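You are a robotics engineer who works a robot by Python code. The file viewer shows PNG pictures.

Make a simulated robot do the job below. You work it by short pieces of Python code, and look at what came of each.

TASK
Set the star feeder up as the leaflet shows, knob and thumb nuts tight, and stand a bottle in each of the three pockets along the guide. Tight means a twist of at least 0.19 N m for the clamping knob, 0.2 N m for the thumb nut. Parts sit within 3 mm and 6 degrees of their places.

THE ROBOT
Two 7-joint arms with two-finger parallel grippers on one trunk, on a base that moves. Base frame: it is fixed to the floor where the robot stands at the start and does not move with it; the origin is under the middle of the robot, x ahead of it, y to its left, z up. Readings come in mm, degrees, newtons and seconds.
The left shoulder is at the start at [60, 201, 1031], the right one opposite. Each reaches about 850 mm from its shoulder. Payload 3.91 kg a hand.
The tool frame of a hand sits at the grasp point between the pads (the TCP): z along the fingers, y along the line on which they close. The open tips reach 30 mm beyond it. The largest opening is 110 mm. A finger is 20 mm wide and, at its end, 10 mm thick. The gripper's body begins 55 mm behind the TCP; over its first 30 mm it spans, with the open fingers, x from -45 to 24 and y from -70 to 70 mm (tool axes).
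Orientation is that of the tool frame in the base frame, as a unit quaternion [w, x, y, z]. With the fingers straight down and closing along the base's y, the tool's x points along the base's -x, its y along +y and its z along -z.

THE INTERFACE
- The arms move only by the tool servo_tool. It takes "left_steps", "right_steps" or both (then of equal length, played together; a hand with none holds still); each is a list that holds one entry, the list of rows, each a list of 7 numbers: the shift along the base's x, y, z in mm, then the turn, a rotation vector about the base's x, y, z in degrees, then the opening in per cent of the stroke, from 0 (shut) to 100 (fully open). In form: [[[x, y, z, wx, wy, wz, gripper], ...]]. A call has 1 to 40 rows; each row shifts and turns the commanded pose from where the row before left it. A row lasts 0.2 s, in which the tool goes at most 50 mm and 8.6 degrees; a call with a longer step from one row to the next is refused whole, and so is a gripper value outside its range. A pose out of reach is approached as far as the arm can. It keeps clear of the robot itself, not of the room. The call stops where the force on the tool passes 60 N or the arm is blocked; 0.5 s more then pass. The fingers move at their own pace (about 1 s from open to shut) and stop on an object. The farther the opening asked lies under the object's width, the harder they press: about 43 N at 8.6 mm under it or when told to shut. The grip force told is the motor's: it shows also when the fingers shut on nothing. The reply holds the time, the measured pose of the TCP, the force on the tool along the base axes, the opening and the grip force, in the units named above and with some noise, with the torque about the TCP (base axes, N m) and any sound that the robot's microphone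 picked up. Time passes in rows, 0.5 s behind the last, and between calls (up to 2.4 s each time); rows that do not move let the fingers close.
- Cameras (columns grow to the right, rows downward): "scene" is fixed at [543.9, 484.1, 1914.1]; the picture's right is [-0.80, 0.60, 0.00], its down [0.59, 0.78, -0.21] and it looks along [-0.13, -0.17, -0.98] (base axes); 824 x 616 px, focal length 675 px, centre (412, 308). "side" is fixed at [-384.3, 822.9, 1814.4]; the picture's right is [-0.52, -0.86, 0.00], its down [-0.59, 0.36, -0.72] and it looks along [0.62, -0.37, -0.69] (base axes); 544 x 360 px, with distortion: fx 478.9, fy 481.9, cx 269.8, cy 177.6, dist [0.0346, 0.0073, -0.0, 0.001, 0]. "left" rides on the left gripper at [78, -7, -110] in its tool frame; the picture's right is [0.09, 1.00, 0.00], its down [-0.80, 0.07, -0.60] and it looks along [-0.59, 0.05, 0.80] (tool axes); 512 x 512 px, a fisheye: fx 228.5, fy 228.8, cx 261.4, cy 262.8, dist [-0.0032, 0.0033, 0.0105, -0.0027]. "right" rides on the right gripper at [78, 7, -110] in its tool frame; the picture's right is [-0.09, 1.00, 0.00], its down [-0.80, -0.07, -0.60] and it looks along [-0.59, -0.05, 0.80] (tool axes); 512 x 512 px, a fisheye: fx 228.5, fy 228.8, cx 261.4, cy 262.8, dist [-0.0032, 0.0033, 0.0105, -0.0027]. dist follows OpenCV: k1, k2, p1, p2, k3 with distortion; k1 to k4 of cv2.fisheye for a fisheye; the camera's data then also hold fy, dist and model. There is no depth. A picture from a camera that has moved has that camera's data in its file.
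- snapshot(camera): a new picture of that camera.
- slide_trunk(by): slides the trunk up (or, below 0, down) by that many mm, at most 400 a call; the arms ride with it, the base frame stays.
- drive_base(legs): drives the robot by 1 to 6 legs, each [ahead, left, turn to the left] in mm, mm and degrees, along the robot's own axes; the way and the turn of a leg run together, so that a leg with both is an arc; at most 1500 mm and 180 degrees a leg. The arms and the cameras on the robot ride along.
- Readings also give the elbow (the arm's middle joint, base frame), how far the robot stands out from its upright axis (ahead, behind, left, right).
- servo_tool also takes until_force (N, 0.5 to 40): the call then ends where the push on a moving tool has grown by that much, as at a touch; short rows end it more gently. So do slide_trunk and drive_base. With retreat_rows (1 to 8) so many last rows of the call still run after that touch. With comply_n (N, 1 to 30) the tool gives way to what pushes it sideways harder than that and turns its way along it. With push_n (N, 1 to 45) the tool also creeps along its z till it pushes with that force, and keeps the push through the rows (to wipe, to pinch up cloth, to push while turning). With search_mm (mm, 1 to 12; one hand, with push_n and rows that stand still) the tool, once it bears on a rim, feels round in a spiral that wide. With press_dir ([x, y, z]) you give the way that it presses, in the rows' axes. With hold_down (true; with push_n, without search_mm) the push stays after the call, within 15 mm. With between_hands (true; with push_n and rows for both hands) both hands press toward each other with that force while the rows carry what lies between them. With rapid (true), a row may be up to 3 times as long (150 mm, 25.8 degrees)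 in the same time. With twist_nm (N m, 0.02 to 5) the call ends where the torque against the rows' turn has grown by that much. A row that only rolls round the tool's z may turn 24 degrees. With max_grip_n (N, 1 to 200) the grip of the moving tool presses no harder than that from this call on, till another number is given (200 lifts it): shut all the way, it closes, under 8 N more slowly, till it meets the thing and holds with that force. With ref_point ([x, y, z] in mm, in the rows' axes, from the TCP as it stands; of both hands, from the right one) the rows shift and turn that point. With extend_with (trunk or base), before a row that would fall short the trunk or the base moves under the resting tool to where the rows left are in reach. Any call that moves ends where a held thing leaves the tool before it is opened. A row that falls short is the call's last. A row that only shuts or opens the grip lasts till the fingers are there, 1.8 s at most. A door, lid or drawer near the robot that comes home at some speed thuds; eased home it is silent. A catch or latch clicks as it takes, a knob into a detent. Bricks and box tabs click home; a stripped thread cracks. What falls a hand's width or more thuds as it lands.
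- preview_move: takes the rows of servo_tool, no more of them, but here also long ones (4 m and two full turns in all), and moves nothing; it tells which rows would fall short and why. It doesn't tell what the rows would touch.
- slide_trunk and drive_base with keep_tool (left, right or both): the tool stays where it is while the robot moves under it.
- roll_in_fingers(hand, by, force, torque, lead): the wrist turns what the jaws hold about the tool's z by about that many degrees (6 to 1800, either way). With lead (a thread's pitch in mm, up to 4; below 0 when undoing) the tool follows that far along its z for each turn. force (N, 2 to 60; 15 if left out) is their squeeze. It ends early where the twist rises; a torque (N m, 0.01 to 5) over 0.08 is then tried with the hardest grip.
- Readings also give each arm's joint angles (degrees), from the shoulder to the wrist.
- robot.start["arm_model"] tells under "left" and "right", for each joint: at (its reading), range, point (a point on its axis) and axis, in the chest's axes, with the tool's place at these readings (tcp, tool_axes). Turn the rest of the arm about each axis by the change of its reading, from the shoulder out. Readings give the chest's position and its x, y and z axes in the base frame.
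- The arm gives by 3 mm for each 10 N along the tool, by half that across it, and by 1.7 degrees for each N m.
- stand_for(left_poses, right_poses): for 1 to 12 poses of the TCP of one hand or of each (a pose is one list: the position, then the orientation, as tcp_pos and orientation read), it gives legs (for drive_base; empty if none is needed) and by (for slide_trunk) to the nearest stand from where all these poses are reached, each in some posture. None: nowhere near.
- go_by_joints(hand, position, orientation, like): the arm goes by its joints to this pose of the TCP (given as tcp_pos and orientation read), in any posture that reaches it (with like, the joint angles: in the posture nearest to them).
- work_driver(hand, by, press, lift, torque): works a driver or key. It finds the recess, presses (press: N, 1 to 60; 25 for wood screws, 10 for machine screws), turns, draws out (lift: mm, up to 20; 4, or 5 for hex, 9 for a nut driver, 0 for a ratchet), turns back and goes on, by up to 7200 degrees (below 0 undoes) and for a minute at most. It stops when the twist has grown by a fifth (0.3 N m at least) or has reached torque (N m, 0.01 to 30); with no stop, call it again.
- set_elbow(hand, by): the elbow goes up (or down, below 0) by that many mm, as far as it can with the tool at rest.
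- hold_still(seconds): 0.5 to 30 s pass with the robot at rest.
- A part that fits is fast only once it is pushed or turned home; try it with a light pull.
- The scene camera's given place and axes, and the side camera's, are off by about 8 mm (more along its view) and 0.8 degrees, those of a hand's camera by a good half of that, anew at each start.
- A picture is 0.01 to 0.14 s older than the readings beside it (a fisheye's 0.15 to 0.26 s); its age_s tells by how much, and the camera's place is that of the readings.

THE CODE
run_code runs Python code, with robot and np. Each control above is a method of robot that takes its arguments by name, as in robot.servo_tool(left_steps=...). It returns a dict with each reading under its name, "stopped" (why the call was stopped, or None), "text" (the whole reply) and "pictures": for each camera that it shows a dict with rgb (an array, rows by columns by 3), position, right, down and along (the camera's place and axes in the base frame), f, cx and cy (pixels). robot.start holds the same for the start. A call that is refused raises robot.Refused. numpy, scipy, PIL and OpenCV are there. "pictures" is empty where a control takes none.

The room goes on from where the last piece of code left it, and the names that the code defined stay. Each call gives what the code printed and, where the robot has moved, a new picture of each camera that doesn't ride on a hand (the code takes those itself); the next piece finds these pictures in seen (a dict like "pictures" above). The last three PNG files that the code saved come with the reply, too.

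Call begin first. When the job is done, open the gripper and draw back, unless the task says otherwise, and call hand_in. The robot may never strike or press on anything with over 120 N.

Request:
begin()

```text
The code runs in /workdir/runs/start0.
time: 0.0
left_tcp_pos: [353.2, 417.7, 1125.7]
left_orientation: [-0.001, 0.0, 1.0, 0.0]
left_contact_force: [-1.1, 0.3, -0.4]
left_ft_torque: [-0.01, 0.01, -0.02]
left_finger_gap: 110.1
left_grip_force: 0.0
left_joint angles: [16.0, -0.3, -2.8, 87.0, -19.0, 86.8, -18.8]
left_elbow: [58.6, 318.4, 1347.1]
right_tcp_pos: [308.8, 9.0, 1204.6]
right_orientation: [0.0, 0.0, 1.0, 0.0]
right_contact_force: [1.2, 0.3, -0.1]
right_ft_torque: [0.01, -0.01, 0.0]
right_finger_gap: 110.3
right_grip_force: 0.0
right_joint angles: [-58.9, 17.4, -8.1, 80.0, -10.2, 98.4, 50.7]
right_elbow: [113.0, -228.9, 1362.2]
trunk travel left (down, up): [-475.0, 115.0]
robot x, y, heading: [1.1, 4.2, -0.2]
stands out: [402.0, 287.0, 488.0, 305.0]
chest position: [2.1, 1.6, 1030.0]
chest axes: [[1.0, 0.0, -0.001], [0.0, 1.0, -0.0009], [0.001, 0.0009, 1.0]]
at 0 s; pictures: scene, side
```

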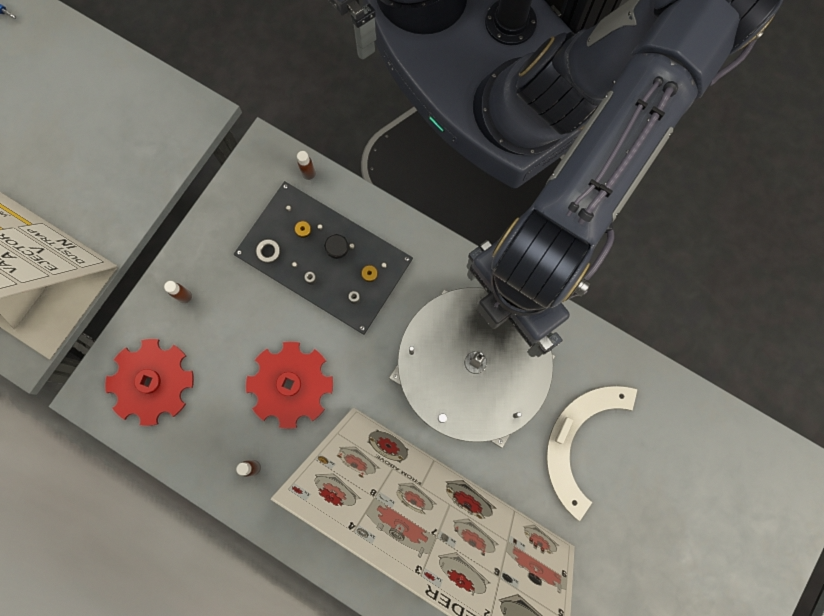

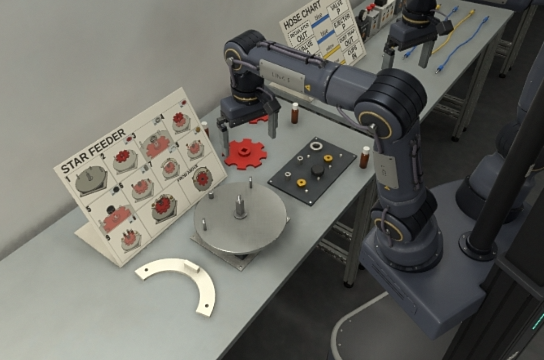

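```python
from PIL import Image
import cv2
print(robot.start.keys())
print(robot.start["arm_model"])
for k,v in robot.start['pictures'].items(): print(k,{a:b for a,b in v.items() if a!='rgb'})
def save(rgb,name,scale=1,box=None):
    im=Image.fromarray(np.asarray(rgb).astype(np.uint8))
    if box: im=im.crop(box)
    if scale!=1: im=im.resize((int(im.width*scale),int(im.height*scale)),Image.LANCZOS)
    im.save(name)
r=robot.snapshot(camera='left'); print(r['text']); L=r['pictures']['left']; print({a:b for a,b in L.items() if a!='rgb'})
save(L['rgb'],'l.png',2)
r=robot.snapshot(camera='right'); R=r['pictures']['right']
save(R['rgb'],'r.png',2)
save(robot.start['pictures']['side']['rgb'],'s.png',5,(40,70,240,280))
```

```text
dict_keys(['stopped', 'text', 'time', 'left_tcp_pos', 'left_orientation', 'left_contact_force', 'left_ft_torque', 'left_finger_gap', 'left_grip_force', 'left_joint angles', 'left_elbow', 'right_tcp_pos', 'right_orientation', 'right_contact_force', 'right_ft_torque', 'right_finger_gap', 'right_grip_force', 'right_joint angles', 'right_elbow', 'trunk travel left (down, up)', 'robot x, y, heading', 'stands out', 'chest position', 'chest axes', 'pictures', 'arm_model'])
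{'left': {'at': [15.99, -0.33, -2.78, 87.04, -18.99, 86.78, -18.78], 'range': [[-129.0, 129.0], [-84.0, 118.0], [-147.0, 147.0], [2.0, 152.0], [-164.0, 164.0], [-115.0, 115.0], [-172.0, 172.0]], 'point': [[59.1, 145.5, -150.8], [58.9, 200.5, 0.5], [58.3, 235.1, 95.8], [56.7, 315.6, 318.2], [151.1, 347.7, 312.8], [351.6, 416.0, 301.1], [351.7, 416.0, 231.1]], 'axis': [[-0.001, 0.3421, 0.9397], [-0.2752, 0.9033, -0.3292], [0.0066, -0.3406, -0.9402], [-0.3214, 0.8896, -0.3245], [-0.9453, -0.3215, 0.0549], [-0.322, 0.9468, 0.0004], [-0.0011, -0.0008, 1.0]], 'slides': [False, False, False, False, False, False, False], 'tcp': [351.9, 416.1, 96.1], 'tool_axes': [[-1.0, 0.0, -0.0011], [0.0, 1.0, 0.0008], [0.0011, 0.0008, -1.0]]}, 'right': {'at': [-58.92, 17.37, -8.11, 79.95, -10.2, 98.44, 50.72], 'range': [[-129.0, 129.0], [-84.0, 118.0], [-147.0, 147.0], [2.0, 152.0], [-164.0, 164.0], [-115.0, 115.0], [-172.0, 172.0]], 'point': [[59.1, -147.0, -151.0], [58.9, -202.3, 0.1], [74.4, -211.2, 99.9], [110.7, -232.0, 332.8], [173.2, -155.6, 347.6], [306.0, 6.9, 379.1], [306.1, 6.9, 309.1]], 'axis': [[0.001, 0.3437, -0.9391], [-0.8566, 0.4848, 0.1765], [0.1531, -0.0879, 0.9843], [-0.7785, 0.6028, 0.1749], [0.6261, 0.7656, 0.1482], [-0.7741, 0.6331, -0.0001], [0.0011, 0.0011, -1.0]], 'slides': [False, False, False, False, False, False, False], 'tcp': [306.2, 7.1, 174.1], 'tool_axes': [[-1.0, -0.0001, -0.0011], [-0.0001, 1.0, 0.0011], [0.0011, 0.0011, -1.0]]}}
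scene {'position': array([ 543.9,  484.1, 1914.1]), 'right': array([-0.7975,  0.6034,  0.    ]), 'down': array([ 0.5902,  0.7801, -0.2076]), 'along': array([-0.1253, -0.1656, -0.9782]), 'f': 674.7, 'cx': 412.0, 'cy': 308.0, 'age_s': 0.102}
right {'position': array([ 229.6,   15.9, 1315.1]), 'right': array([ 8.700e-02,  9.962e-01, -7.000e-04]), 'down': array([ 0.8008, -0.0695,  0.5949]), 'along': array([ 0.5926, -0.0523, -0.8038]), 'f': 228.5, 'cx': 261.4, 'cy': 262.8, 'fy': 228.8, 'dist': array([-0.0032,  0.0033,  0.0105, -0.0027]), 'model': 'fisheye', 'age_s': 0.163}
left {'position': array([ 275.7,  409.4, 1235.1]), 'right': array([-0.0861,  0.9963, -0.0019]), 'down': array([0.8013, 0.0704, 0.5941]), 'along': array([ 0.5919,  0.0497, -0.8045]), 'f': 228.5, 'cx': 261.4, 'cy': 262.8, 'fy': 228.8, 'dist': array([-0.0032,  0.0033,  0.0105, -0.0027]), 'model': 'fisheye', 'age_s': 0.229}
side {'position': array([-384.3,  822.9, 1814.4]), 'right': array([-0.5176, -0.8556,  0.    ]), 'down': array([-0.5905,  0.3573, -0.7236]), 'along': array([ 0.6192, -0.3746, -0.6902]), 'f': 478.9, 'cx': 269.8, 'cy': 177.6, 'fy': 481.9, 'dist': array([ 0.0346,  0.0073, -0.    ,  0.001 ,  0.    ]), 'model': 'radial', 'age_s': 0.105}
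taken
{'position': array([ 275.7,  409.4, 1235.1]), 'right': array([-0.0861,  0.9963, -0.0019]), 'down': array([0.8013, 0.0704, 0.5941]), 'along': array([ 0.5919,  0.0497, -0.8045]), 'f': 228.5, 'cx': 261.4, 'cy': 262.8, 'fy': 228.8, 'dist': array([-0.0032,  0.0033,  0.0105, -0.0027]), 'model': 'fisheye', 'age_s': 0.229}
at 0 s; pictures: l.png, r.png, s.png
```

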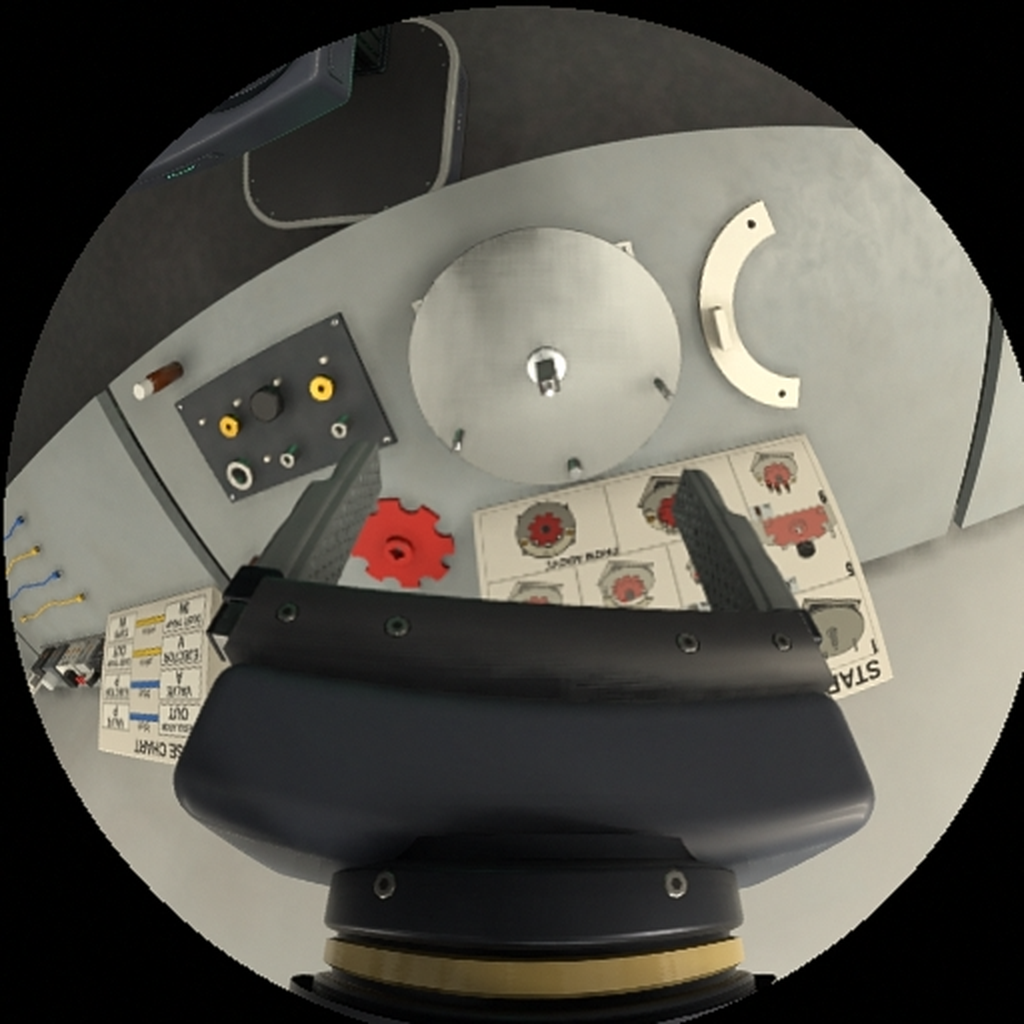

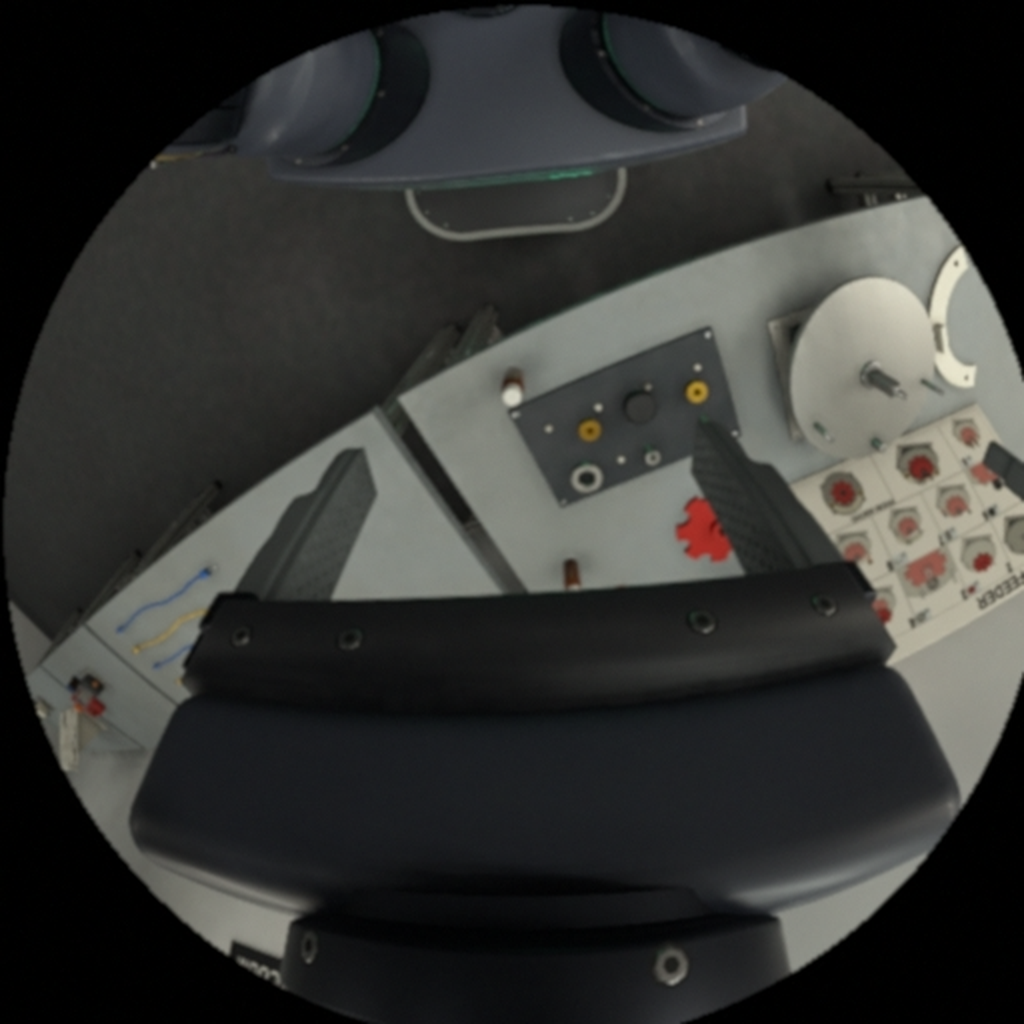

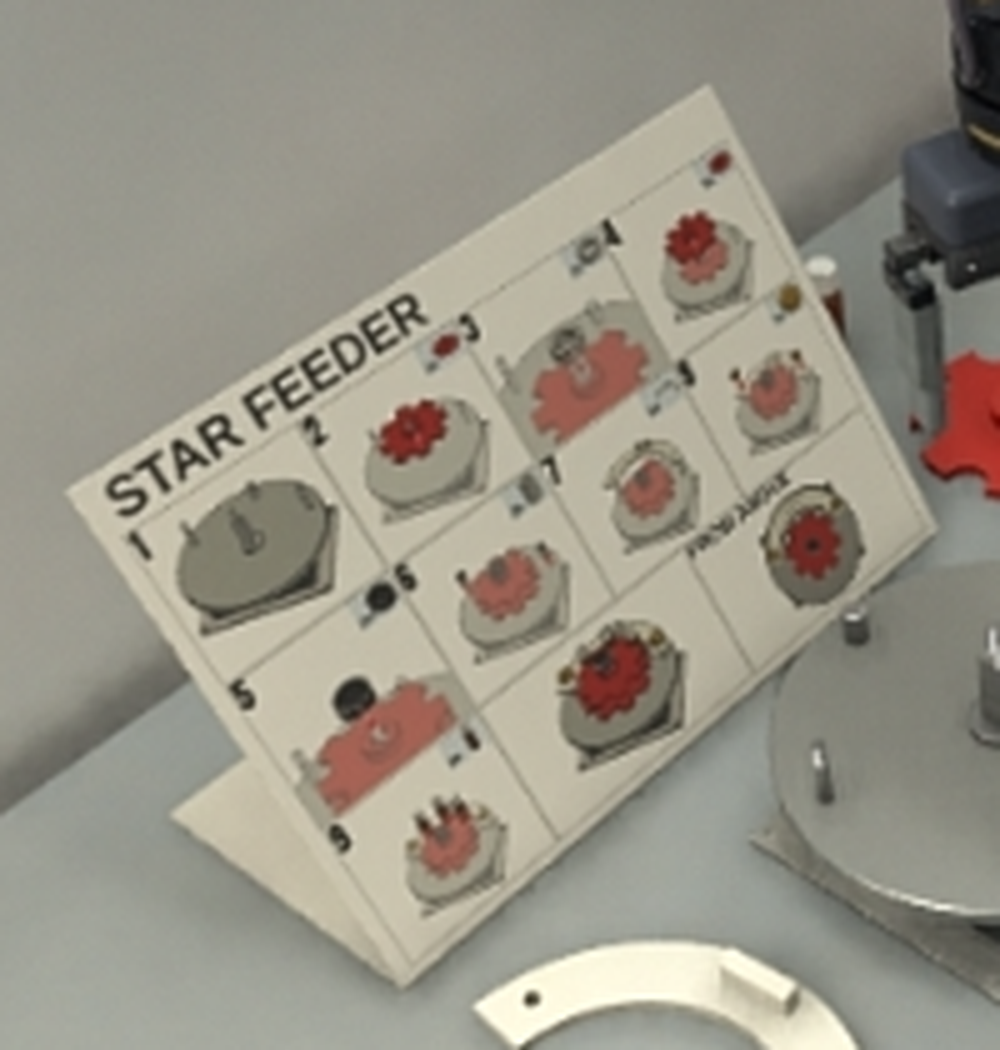

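```python
src = r'''
import numpy as np, cv2, pickle
from PIL import Image, ImageDraw
from scipy.spatial.transform import Rotation as Rot
from scipy.optimize import least_squares
np.set_printoptions(precision=2,suppress=True,linewidth=150)
def save(rgb,name,scale=1,box=None):
    im=Image.fromarray(np.asarray(rgb).astype(np.uint8))
    if box: im=im.crop(box)
    if scale!=1: im=im.resize((int(im.width*scale),int(im.height*scale)),Image.BICUBIC)
    im.save(name)
def camR(c):
    M=np.array([c['right'],c['down'],c['along']],float).T
    U,S,Vt=np.linalg.svd(M); return U@Vt
def proj(c,P):
    P=np.asarray(P,float); sh=P.shape[:-1]; P=P.reshape(-1,3)
    X=(P-c['position'])@camR(c)
    fx=c['f']; fy=c.get('fy',fx); m=c.get('model')
    if m=='fisheye':
        r=np.hypot(X[:,0],X[:,1])+1e-12; th=np.arctan2(r,X[:,2]); k=c['dist']
        td=th*(1+k[0]*th**2+k[1]*th**4+k[2]*th**6+k[3]*th**8)
        x=X[:,0]/r*td; y=X[:,1]/r*td
    else:
        x=X[:,0]/X[:,2]; y=X[:,1]/X[:,2]
        if m=='radial':
            k=c['dist']; r2=x*x+y*y; g=1+k[0]*r2+k[1]*r2**2+k[4]*r2**3
            x,y=x*g+2*k[2]*x*y+k[3]*(r2+2*x*x), y*g+k[2]*(r2+2*y*y)+2*k[3]*x*y
    return np.stack([fx*x+c['cx'],fy*y+c['cy']],-1).reshape(sh+(2,))
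def ray(c,uv):
    uv=np.asarray(uv,float); sh=uv.shape[:-1]; uv=uv.reshape(-1,2)
    fx=c['f']; fy=c.get('fy',fx); m=c.get('model')
    x=(uv[:,0]-c['cx'])/fx; y=(uv[:,1]-c['cy'])/fy
    if m=='fisheye':
        td=np.hypot(x,y)+1e-12; th=td.copy(); k=c['dist']
        for i in range(20): th=td/(1+k[0]*th**2+k[1]*th**4+k[2]*th**6+k[3]*th**8)
        d=np.stack([x/td*np.sin(th),y/td*np.sin(th),np.cos(th)],-1)
    else:
        if m=='radial':
            k=c['dist']; x0,y0=x.copy(),y.copy()
            for i in range(20):
                r2=x*x+y*y; g=1+k[0]*r2+k[1]*r2**2+k[4]*r2**3
                x,y=(x0-(2*k[2]*x*y+k[3]*(r2+2*x*x)))/g,(y0-(k[2]*(r2+2*y*y)+2*k[3]*x*y))/g
        d=np.stack([x,y,np.ones_like(x)],-1); d/=np.linalg.norm(d,axis=1)[:,None]
    return (d@camR(c).T).reshape(sh+(3,))
def onz(c,uv,z):
    d=ray(c,uv); t=(z-c['position'][2])/d[...,2]
    return c['position']+d*t[...,None]
def tri(obs):
    A=np.zeros((3,3)); b=np.zeros(3)
    for c,uv in obs:
        d=ray(c,uv); M=np.eye(3)-np.outer(d,d); A+=M; b+=M@c['position']
    P=np.linalg.solve(A,b)
    return P,[round(float(np.linalg.norm(proj(c,P)-np.array(uv))),1) for c,uv in obs]
def warp(c,O,U,V,w,h,res):
    # picture of the plane O+U*a+V*b ; res mm/px ; O at the picture's middle
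    a=(np.arange(w)-w/2+.5)*res; b=(np.arange(h)-h/2+.5)*res
    P=np.asarray(O,float)+a[None,:,None]*np.asarray(U,float)+b[:,None,None]*np.asarray(V,float)
    uv=proj(c,P).astype(np.float32)
    return cv2.remap(np.asarray(c['rgb']).astype(np.uint8),uv[...,0],uv[...,1],cv2.INTER_CUBIC)
def q2R(q): return Rot.from_quat([q[1],q[2],q[3],q[0]]).as_matrix()
def R2q(R):
    q=Rot.from_matrix(R).as_quat(); return [float(q[3]),float(q[0]),float(q[1]),float(q[2])]
def Rz(a): return Rot.from_euler('z',a,degrees=True).as_matrix()
def Rv(v): return Rot.from_rotvec(np.asarray(v,float),degrees=True).as_matrix()
D0=np.diag([-1.,1,-1])
def down(yaw): return Rz(yaw)@D0
'''
open('h.py','w').write(src); exec(src)
S0=robot.start['pictures']['scene']; D0c=robot.start['pictures']['side']
pts={'traycornerA':[(S0,(286,186)),(L,(180/2,407/2)),(R,(516/2,414/2))],
'trayB':[(S0,(407,259)),(L,(335/2,322/2)),(R,(707/2,335/2))],
'trayC':[(S0,(362,328)),(L,(389/2,439/2))],
'knob':[(S0,(336,245)),(L,(265/2,405/2)),(R,(640/2,407/2)),(D0c,(318,171))],
'nut1':[(S0,(302,228)),(L,(228/2,427/2)),(R,(590/2,431/2))],
'nut2':[(S0,(369,272)),(L,(321/2,389/2)),(R,(697/2,392/2))],
'ring':[(S0,(267,250)),(L,(238/2,476/2)),(R,(586/2,478/2))],
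'hole1':[(S0,(621.5,396)),(L,(751/2,224/2)),(D0c,(207,306))],
'hole2':[(S0,(574.5,503)),(L,(782/2,394/2)),(D0c,(146.5,270))],
'leafBL':[(L,(806/2,435/2)),(D0c,(120.5,267.5)),(S0,(574,547))],
'leafBR':[(L,(474/2,513/2)),(D0c,(227.5,175.5)),(S0,(352,408))],
'leafTL':[(L,(892/2,679/2)),(D0c,(53,168))],
'leafTR':[(S0,(271,498)),(D0c,(181.5,87))],
'spindle':[(S0,(479,364)),(L,(550/2,390/2)),(D0c,(239,196))],
'star1':[(S0,(288,383)),(L,(397/2,552/2))],
'bottle1':[(S0,(303,157)),(L,(141/2,391/2)),(R,(512/2,397/2)),(D0c,(366,148))],
}
for k,o in pts.items(): print(k,*tri(o))
```

```text
traycornerA [450.13 -11.48 789.  ] [4.4, 3.8, 1.4]
trayB [357.72 224.7  794.76] [2.6, 4.0, 2.2]
trayC [490.05 278.6  805.08] [3.2, 2.5]
knob [444.19 140.99 819.89] [4.2, 2.9, 4.3, 3.5]
nut1 [471.6   76.85 808.46] [3.8, 3.3, 1.5]
nut2 [425.11 209.73 812.13] [3.4, 3.9, 2.1]
ring [541.22  71.35 804.27] [3.6, 3.0, 1.5]
hole1 [221.62 624.16 800.36] [3.9, 2.0, 2.9]
hole2 [391.35 709.03 801.17] [4.5, 1.7, 3.9]
leafBL [434.33 761.89 799.58] [1.2, 4.2, 5.6]
leafBR [581.25 378.38 811.92] [2.5, 3.2, 4.7]
leafTL [ 585.64  827.22 1048.83] [2.5, 2.3]
leafTR [ 715.2   434.53 1073.7 ] [7.9, 3.4]
spindle [388.68 442.16 926.2 ] [1.1, 5.1, 2.3]
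star1 [639.94 279.89 813.4 ] [2.7, 1.7]
bottle1 [405.12  -3.49 867.3 ] [4.0, 5.1, 5.7, 5.0]
at 0 s; pictures: none, as the robot has not moved
```

```python
src2 = r'''
ST={}; GR={'left':100.,'right':100.}; LOG=[]
def upd(r):
    for k,v in r.items():
        if k not in('pictures',): ST[k]=v
    return r
def pos(h): return np.array(ST[h+'_tcp_pos'],float)
def ori(h): return q2R(ST[h+'_orientation'])
def yaw_of(R): return float(np.degrees(np.arctan2(-R[0,1],R[1,1])))
def brief(h,r=None):
    R=ori(h)
    s=f"{h} t={ST['time']} p={pos(h)} yaw={yaw_of(R):.1f} z={np.round(R[:,2],3).tolist()} F={ST[h+'_contact_force']} T={ST[h+'_ft_torque']} gap={ST[h+'_finger_gap']} gf={ST[h+'_grip_force']}"
    if ST.get('stopped'): s+=' STOPPED: '+str(ST['stopped'])
    for k in ST:
        if 'sound' in k and r is not None and k in r: s+=f' {k}:{r[k]}'
    print(s)
def servo(h,rows,**kw):
    rows=[[float(x) for x in r] for r in rows]
    r=robot.servo_tool(**{h+'_steps':[rows]},**kw); upd(r); GR[h]=rows[-1][6]; LOG.append(r['text']); return r
def mkrows(h,p=None,R=None,g=None,v=30,w=7,n=None):
    dp=np.zeros(3) if p is None else np.asarray(p,float)-pos(h)
    rv=np.zeros(3) if R is None else Rot.from_matrix(R@ori(h).T).as_rotvec(degrees=True)
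    if n is None: n=int(max(1,np.ceil(np.linalg.norm(dp)/v),np.ceil(np.linalg.norm(rv)/w)))
    g=GR[h] if g is None else g
    return [list(dp/n)+list(rv/n)+[g] for i in range(n)]
def move(h,p=None,R=None,g=None,v=30,w=7,quiet=False,**kw):
    rows=mkrows(h,p,R,g,v,w)
    while rows:
        r=servo(h,rows[:40],**kw); rows=rows[40:]
        if r['stopped']: break
    if not quiet or r['stopped']: brief(h,r)
    return r
def prev(h,p=None,R=None,g=None,v=30,w=7):
    rows=[[float(x) for x in r] for r in mkrows(h,p,R,g,v,w)]
    print(robot.preview_move(**{h+'_steps':[rows]})['text'])
PICS={}
def snap(h,name=None,wait=0.5):
    if wait: upd(robot.hold_still(seconds=wait))
    c=dict(robot.snapshot(camera=h)['pictures'][h])
    if h in('left','right'): c['tcp']=pos(h); c['R']=ori(h)
    if name: PICS[name]=c
    return c
'''
open('h2.py','w').write(src2); exec(src2)
upd(robot.start)
TA=21.0
ex=np.array([np.cos(np.radians(TA)),np.sin(np.radians(TA)),0]); ey=np.array([-ex[1],ex[0],0]); ez=np.array([0,0,1.])
LC=np.array([579,600,933.]); LU=ex*0.55+ez*0.835; LN=-ex*0.835+ez*0.55
Rl=Rz(TA)@Rv([0,-40,0])@D0
print(Rl)
camL=np.array([78,-7,-110.])
p=LC+LN*240+LU*40-Rl@camL
print(p); prev('left',p,Rl)
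```

```text
[[-0.72 -0.36  0.6 ]
 [-0.27  0.93  0.23]
 [-0.64  0.   -0.77]]
[ 531.73  589.35 1064.27]
every row is in reach
at 0 s; pictures: scene, side
```

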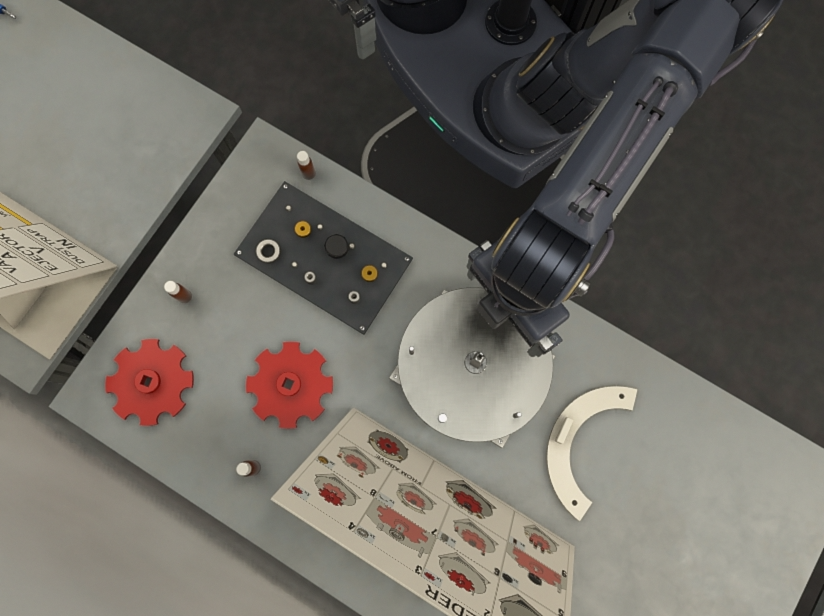

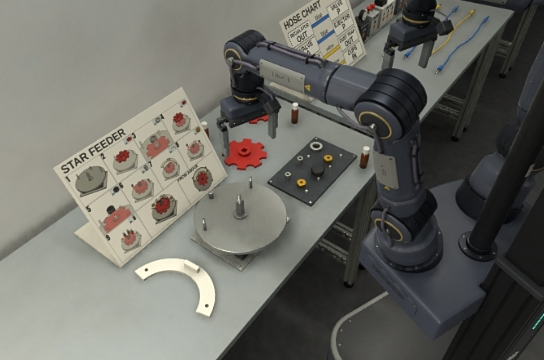

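```python
r=move('left',p,Rl); print(r['text'])
c=snap('left','leaf0')
save(c['rgb'],'a.png',2)
save(warp(c,LC,-ey,-LU,1150,900,0.4),'b.png')
```

```text
left t=3.0 p=[ 533.6  587.5 1066. ] yaw=20.9 z=[0.601, 0.226, -0.767] F=[-0.4, 0.3, -0.3] T=[-0.03, -0.01, -0.01] gap=110.1 gf=0.1
time: 3.0
left_tcp_pos: [533.6, 587.5, 1066.0]
left_orientation: [0.336, -0.171, 0.924, 0.06]
left_contact_force: [-0.4, 0.3, -0.3]
left_ft_torque: [-0.03, -0.01, -0.01]
left_finger_gap: 110.1
left_grip_force: 0.1
left_joint angles: [30.5, 20.5, -7.5, 73.1, 1.6, 36.3, -23.1]
left_elbow: [160.7, 366.7, 1311.0]
right_tcp_pos: [308.5, 9.3, 1204.5]
right_orientation: [0.0, 0.0, 1.0, -0.001]
right_contact_force: [0.8, 0.6, 0.8]
right_ft_torque: [0.02, 0.02, 0.01]
right_finger_gap: 110.3
right_grip_force: 0.1
right_joint angles: [-59.0, 17.3, -8.1, 80.0, -10.2, 98.5, 50.8]
right_elbow: [113.0, -228.9, 1362.2]
left joints allow a turn about the tool's z of: [180.0, -230.0]
trunk travel left (down, up): [-475.0, 115.0]
robot x, y, heading: [1.1, 4.2, -0.2]
stands out: [581.0, 287.0, 658.0, 305.0]
chest position: [2.4, 1.8, 1030.0]
chest axes: [[1.0, 0.0, -0.0014], [0.0, 1.0, -0.0011], [0.0014, 0.0011, 1.0]]
at 4 s; pictures: scene, side, a.png, b.png
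```

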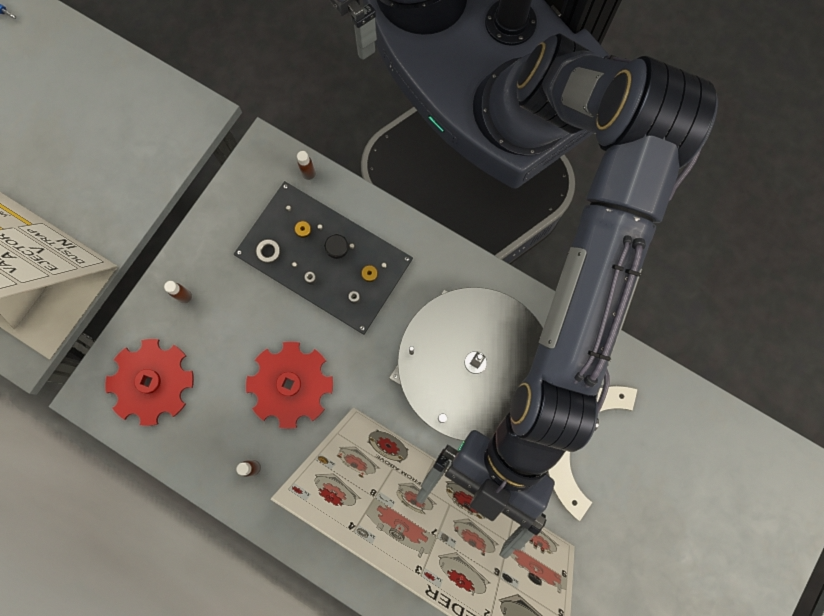

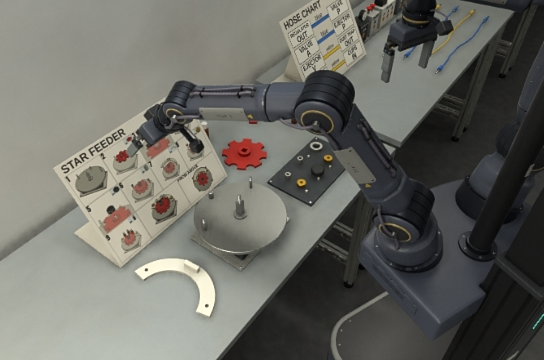

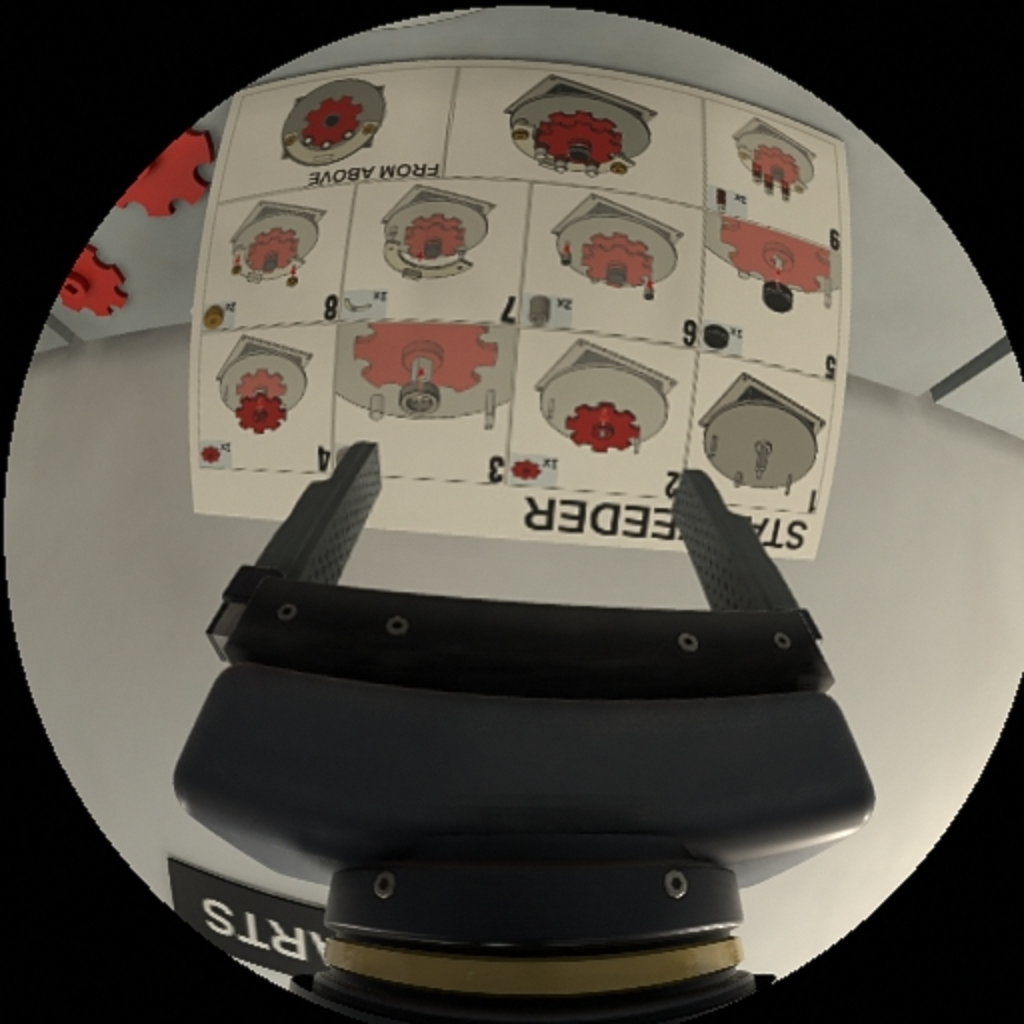

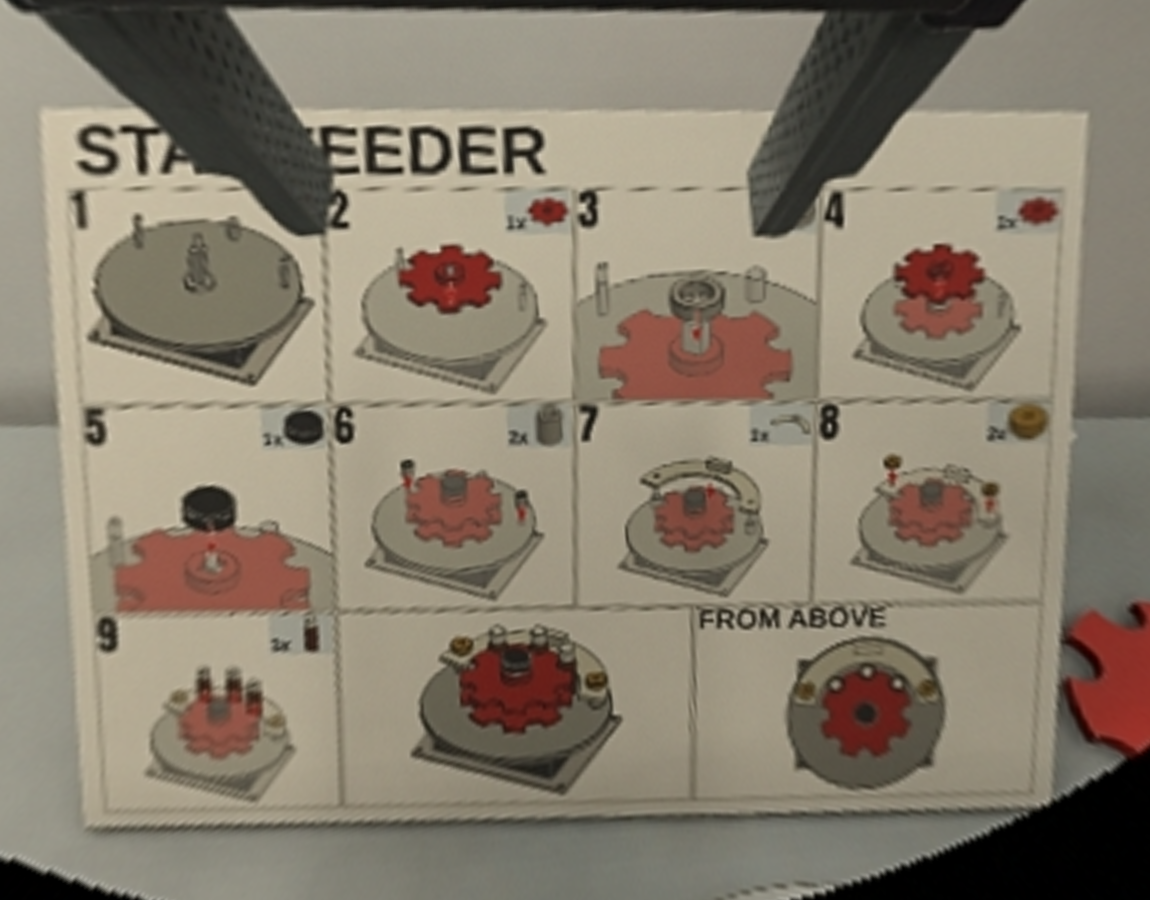

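```python
Rl2=Rz(TA)@Rv([0,-55,0])@D0
out=[]
for i,(dy,du,dn) in enumerate([(70,55,185),(-90,55,185),(-70,-20,195),(70,-20,195)]):
    cp=LC+LN*dn+LU*du+ey*dy
    p=cp-Rl2@camL
    print(cp,p,(p-LC)@LN)
    r=move('left',p,Rl2)
    if r['stopped']: break
    c=snap('left',f'leaf{i+1}')
    out.append(warp(c,LC+ey*dy+LU*(du-15),-ey,-LU,1000,760,0.25))
save(np.hstack(out[:2]),'a.png'); save(np.hstack(out[:1:-1]),'b.png')
```

```text
[ 437.94  620.83 1080.67] [ 561.32  675.69 1081.48] 72.79322473327188
left t=4.8 p=[ 560.5  676.4 1080.6] yaw=21.0 z=[0.765, 0.292, -0.574] F=[-0.7, 0.0, 0.1] T=[-0.01, 0.0, 0.01] gap=110.1 gf=0.2
[ 495.28  471.46 1080.67] [ 618.66  526.32 1081.48] 72.79322473327196
left t=6.9 p=[ 617.   527.2 1080.5] yaw=21.1 z=[0.767, 0.298, -0.568] F=[0.0, -0.1, 1.1] T=[0.02, 0.0, -0.02] gap=110.1 gf=0.1
[ 441.81  472.36 1023.55] [ 565.19  527.22 1024.35] 82.7904747332719
left t=8.4 p=[ 564.4  527.3 1026.8] yaw=21.0 z=[0.767, 0.295, -0.57] F=[-0.2, -0.1, 0.9] T=[0.01, 0.01, -0.03] gap=110.1 gf=0.0
[ 391.63  603.06 1023.55] [ 515.02  657.92 1024.35] 82.79047473327194
left t=10.4 p=[ 514.1  657.7 1022.1] yaw=20.9 z=[0.764, 0.291, -0.576] F=[0.3, -0.6, 0.4] T=[0.02, -0.02, -0.01] gap=110.1 gf=0.1
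at 11 s; pictures: scene, side, a.png, b.png
```

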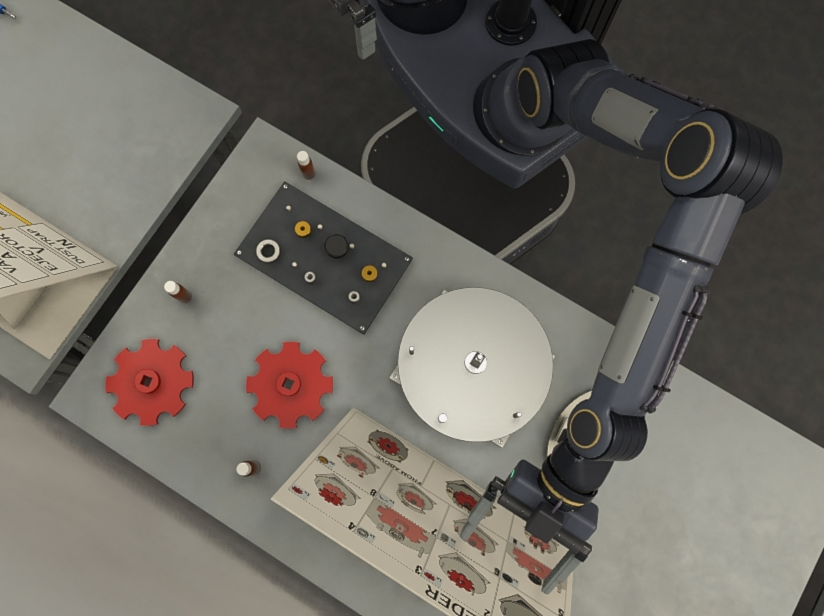

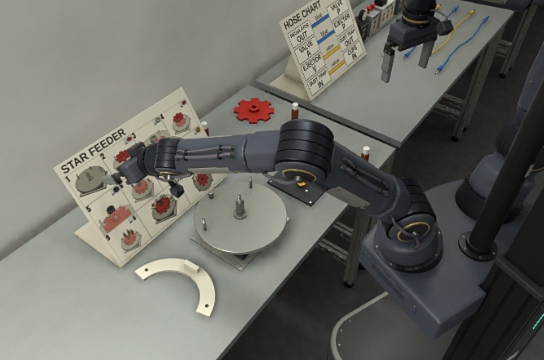

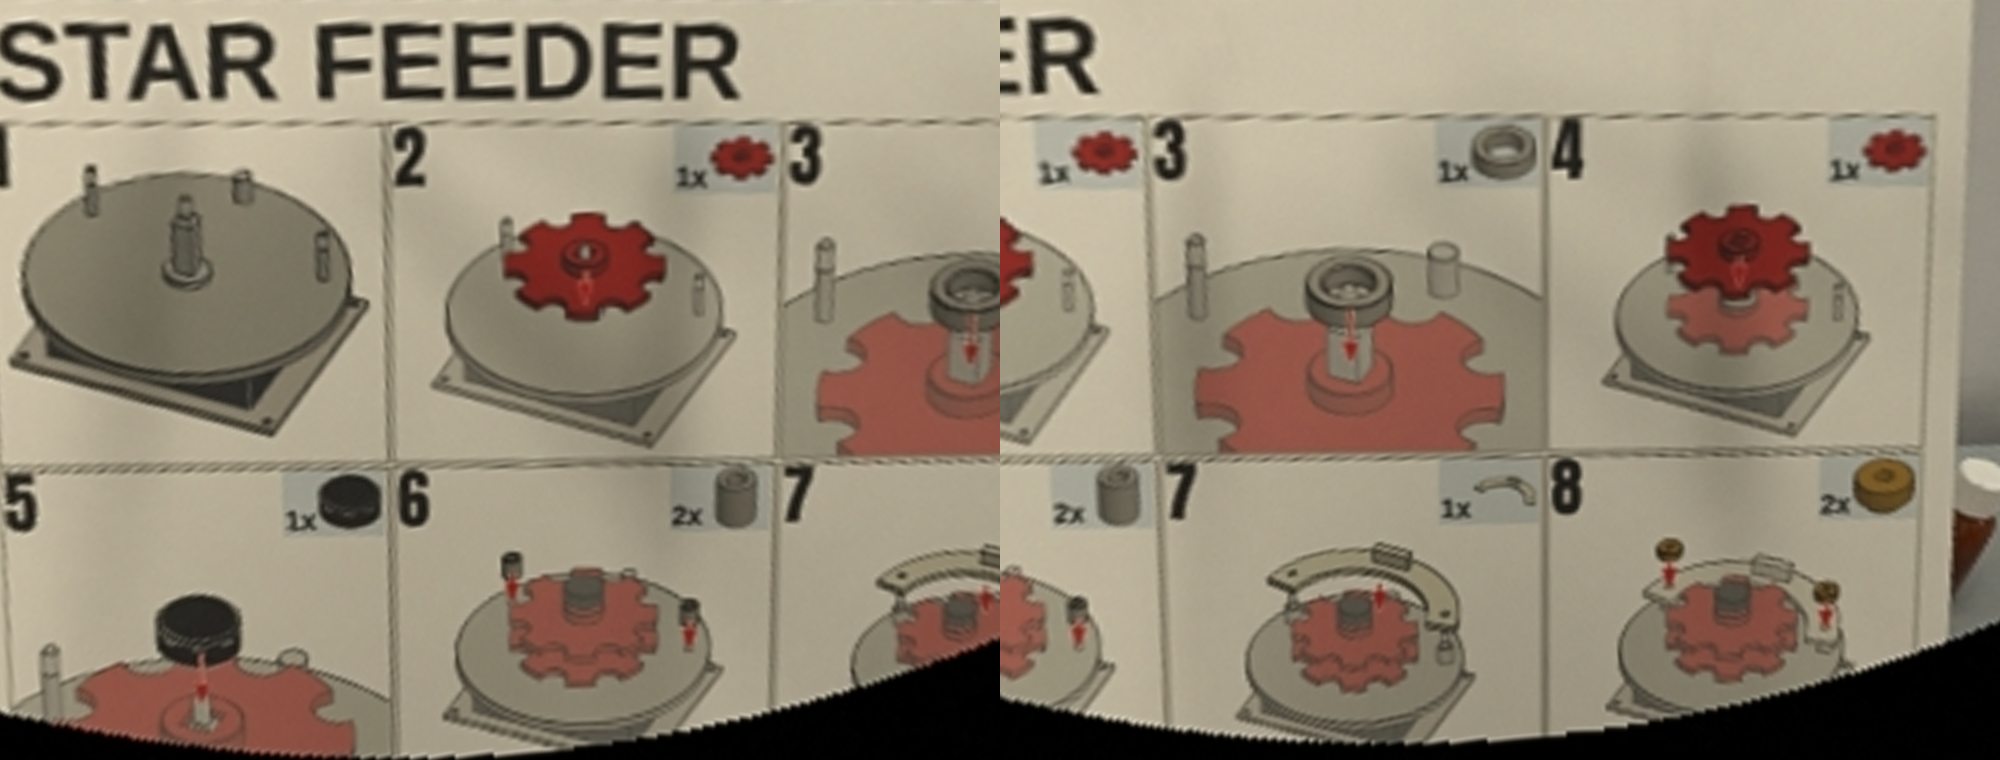

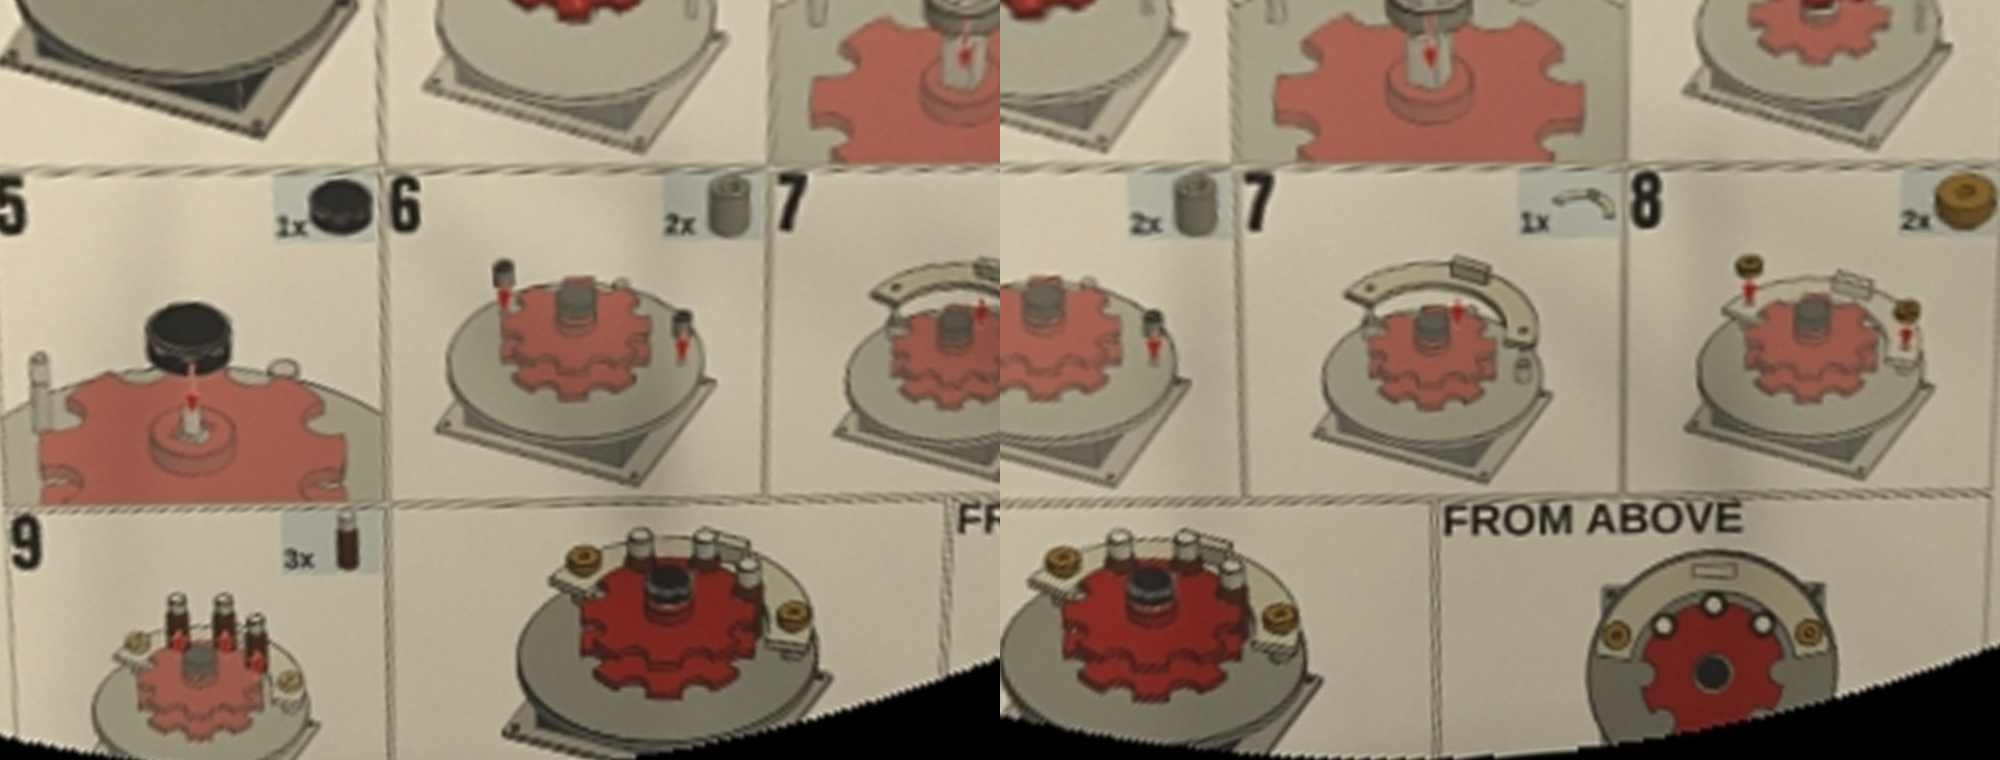

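```python
def T(u,v,z): return ex*u+ey*v+ez*z
def UV(p): p=np.asarray(p); return np.stack([p@ex,p@ey,p[...,2]],-1)
Ssc=seen['scene']
for k,uv,z in [('star2',(147,381),812),('star1',(288,383),812),('b2',(172,288),865),('b3',(244,469),865),('b1',(303,157),865),('edge',(258,117),797),('edge2',(823,449),797),('edge3',(50,407),797)]:
    P=onz(Ssc,uv,z); print(k,P,UV(P))
move('left',[420,500,1100],Rz(TA)@Rv([0,-25,0])@D0)
move('right',[230,-330,1210],down(0))
move('left',T(560,273,1020),down(TA))
c=snap('left','f0'); save(c['rgb'],'a.png',2)
move('left',T(540,-27,950),down(TA))
c=snap('left','t0'); save(c['rgb'],'b.png',2)
print(ST['left_joint angles'])
```

```text
star2 [821.22 133.7  812.  ] [ 814.59 -169.48  812.  ]
star1 [639.54 275.25 812.  ] [695.7   27.77 812.  ]
b2 [695.96  48.81 865.  ] [ 667.23 -203.84  865.  ]
b3 [762.48 351.74 865.  ] [837.89  55.13 865.  ]
b1 [399.17  -8.66 865.  ] [ 369.55 -151.14  865.  ]
edge [ 409.84 -152.71  797.  ] [ 327.89 -289.44  797.  ]
edge2 [ 10.58 883.21 797.  ] [326.39 820.76 797.  ]
edge3 [974.93  68.97 797.  ] [ 934.89 -284.99  797.  ]
left t=12.7 p=[ 417.5  499.9 1102.8] yaw=21.3 z=[0.394, 0.155, -0.906] F=[-0.1, 0.1, 0.3] T=[0.01, -0.02, 0.0] gap=110.1 gf=0.0
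right t=15.6 p=[ 227.2 -331.1 1212.4] yaw=0.1 z=[-0.0, 0.002, -1.0] F=[0.0, 0.5, -0.7] T=[0.05, 0.01, -0.03] gap=110.3 gf=0.2
left t=16.9 p=[ 426.5  457.2 1019.1] yaw=20.9 z=[-0.007, 0.005, -1.0] F=[-0.3, 0.5, 0.2] T=[0.05, 0.03, 0.02] gap=110.1 gf=0.0
left t=20.8 p=[514.  170.4 947.5] yaw=20.7 z=[-0.002, -0.011, -1.0] F=[0.7, -0.8, 0.2] T=[-0.02, 0.0, 0.0] gap=110.1 gf=0.0
[4.0, 36.8, 19.1, 87.2, -33.7, 66.1, 49.1]
at 21 s; pictures: scene, side, a.png, b.png
```

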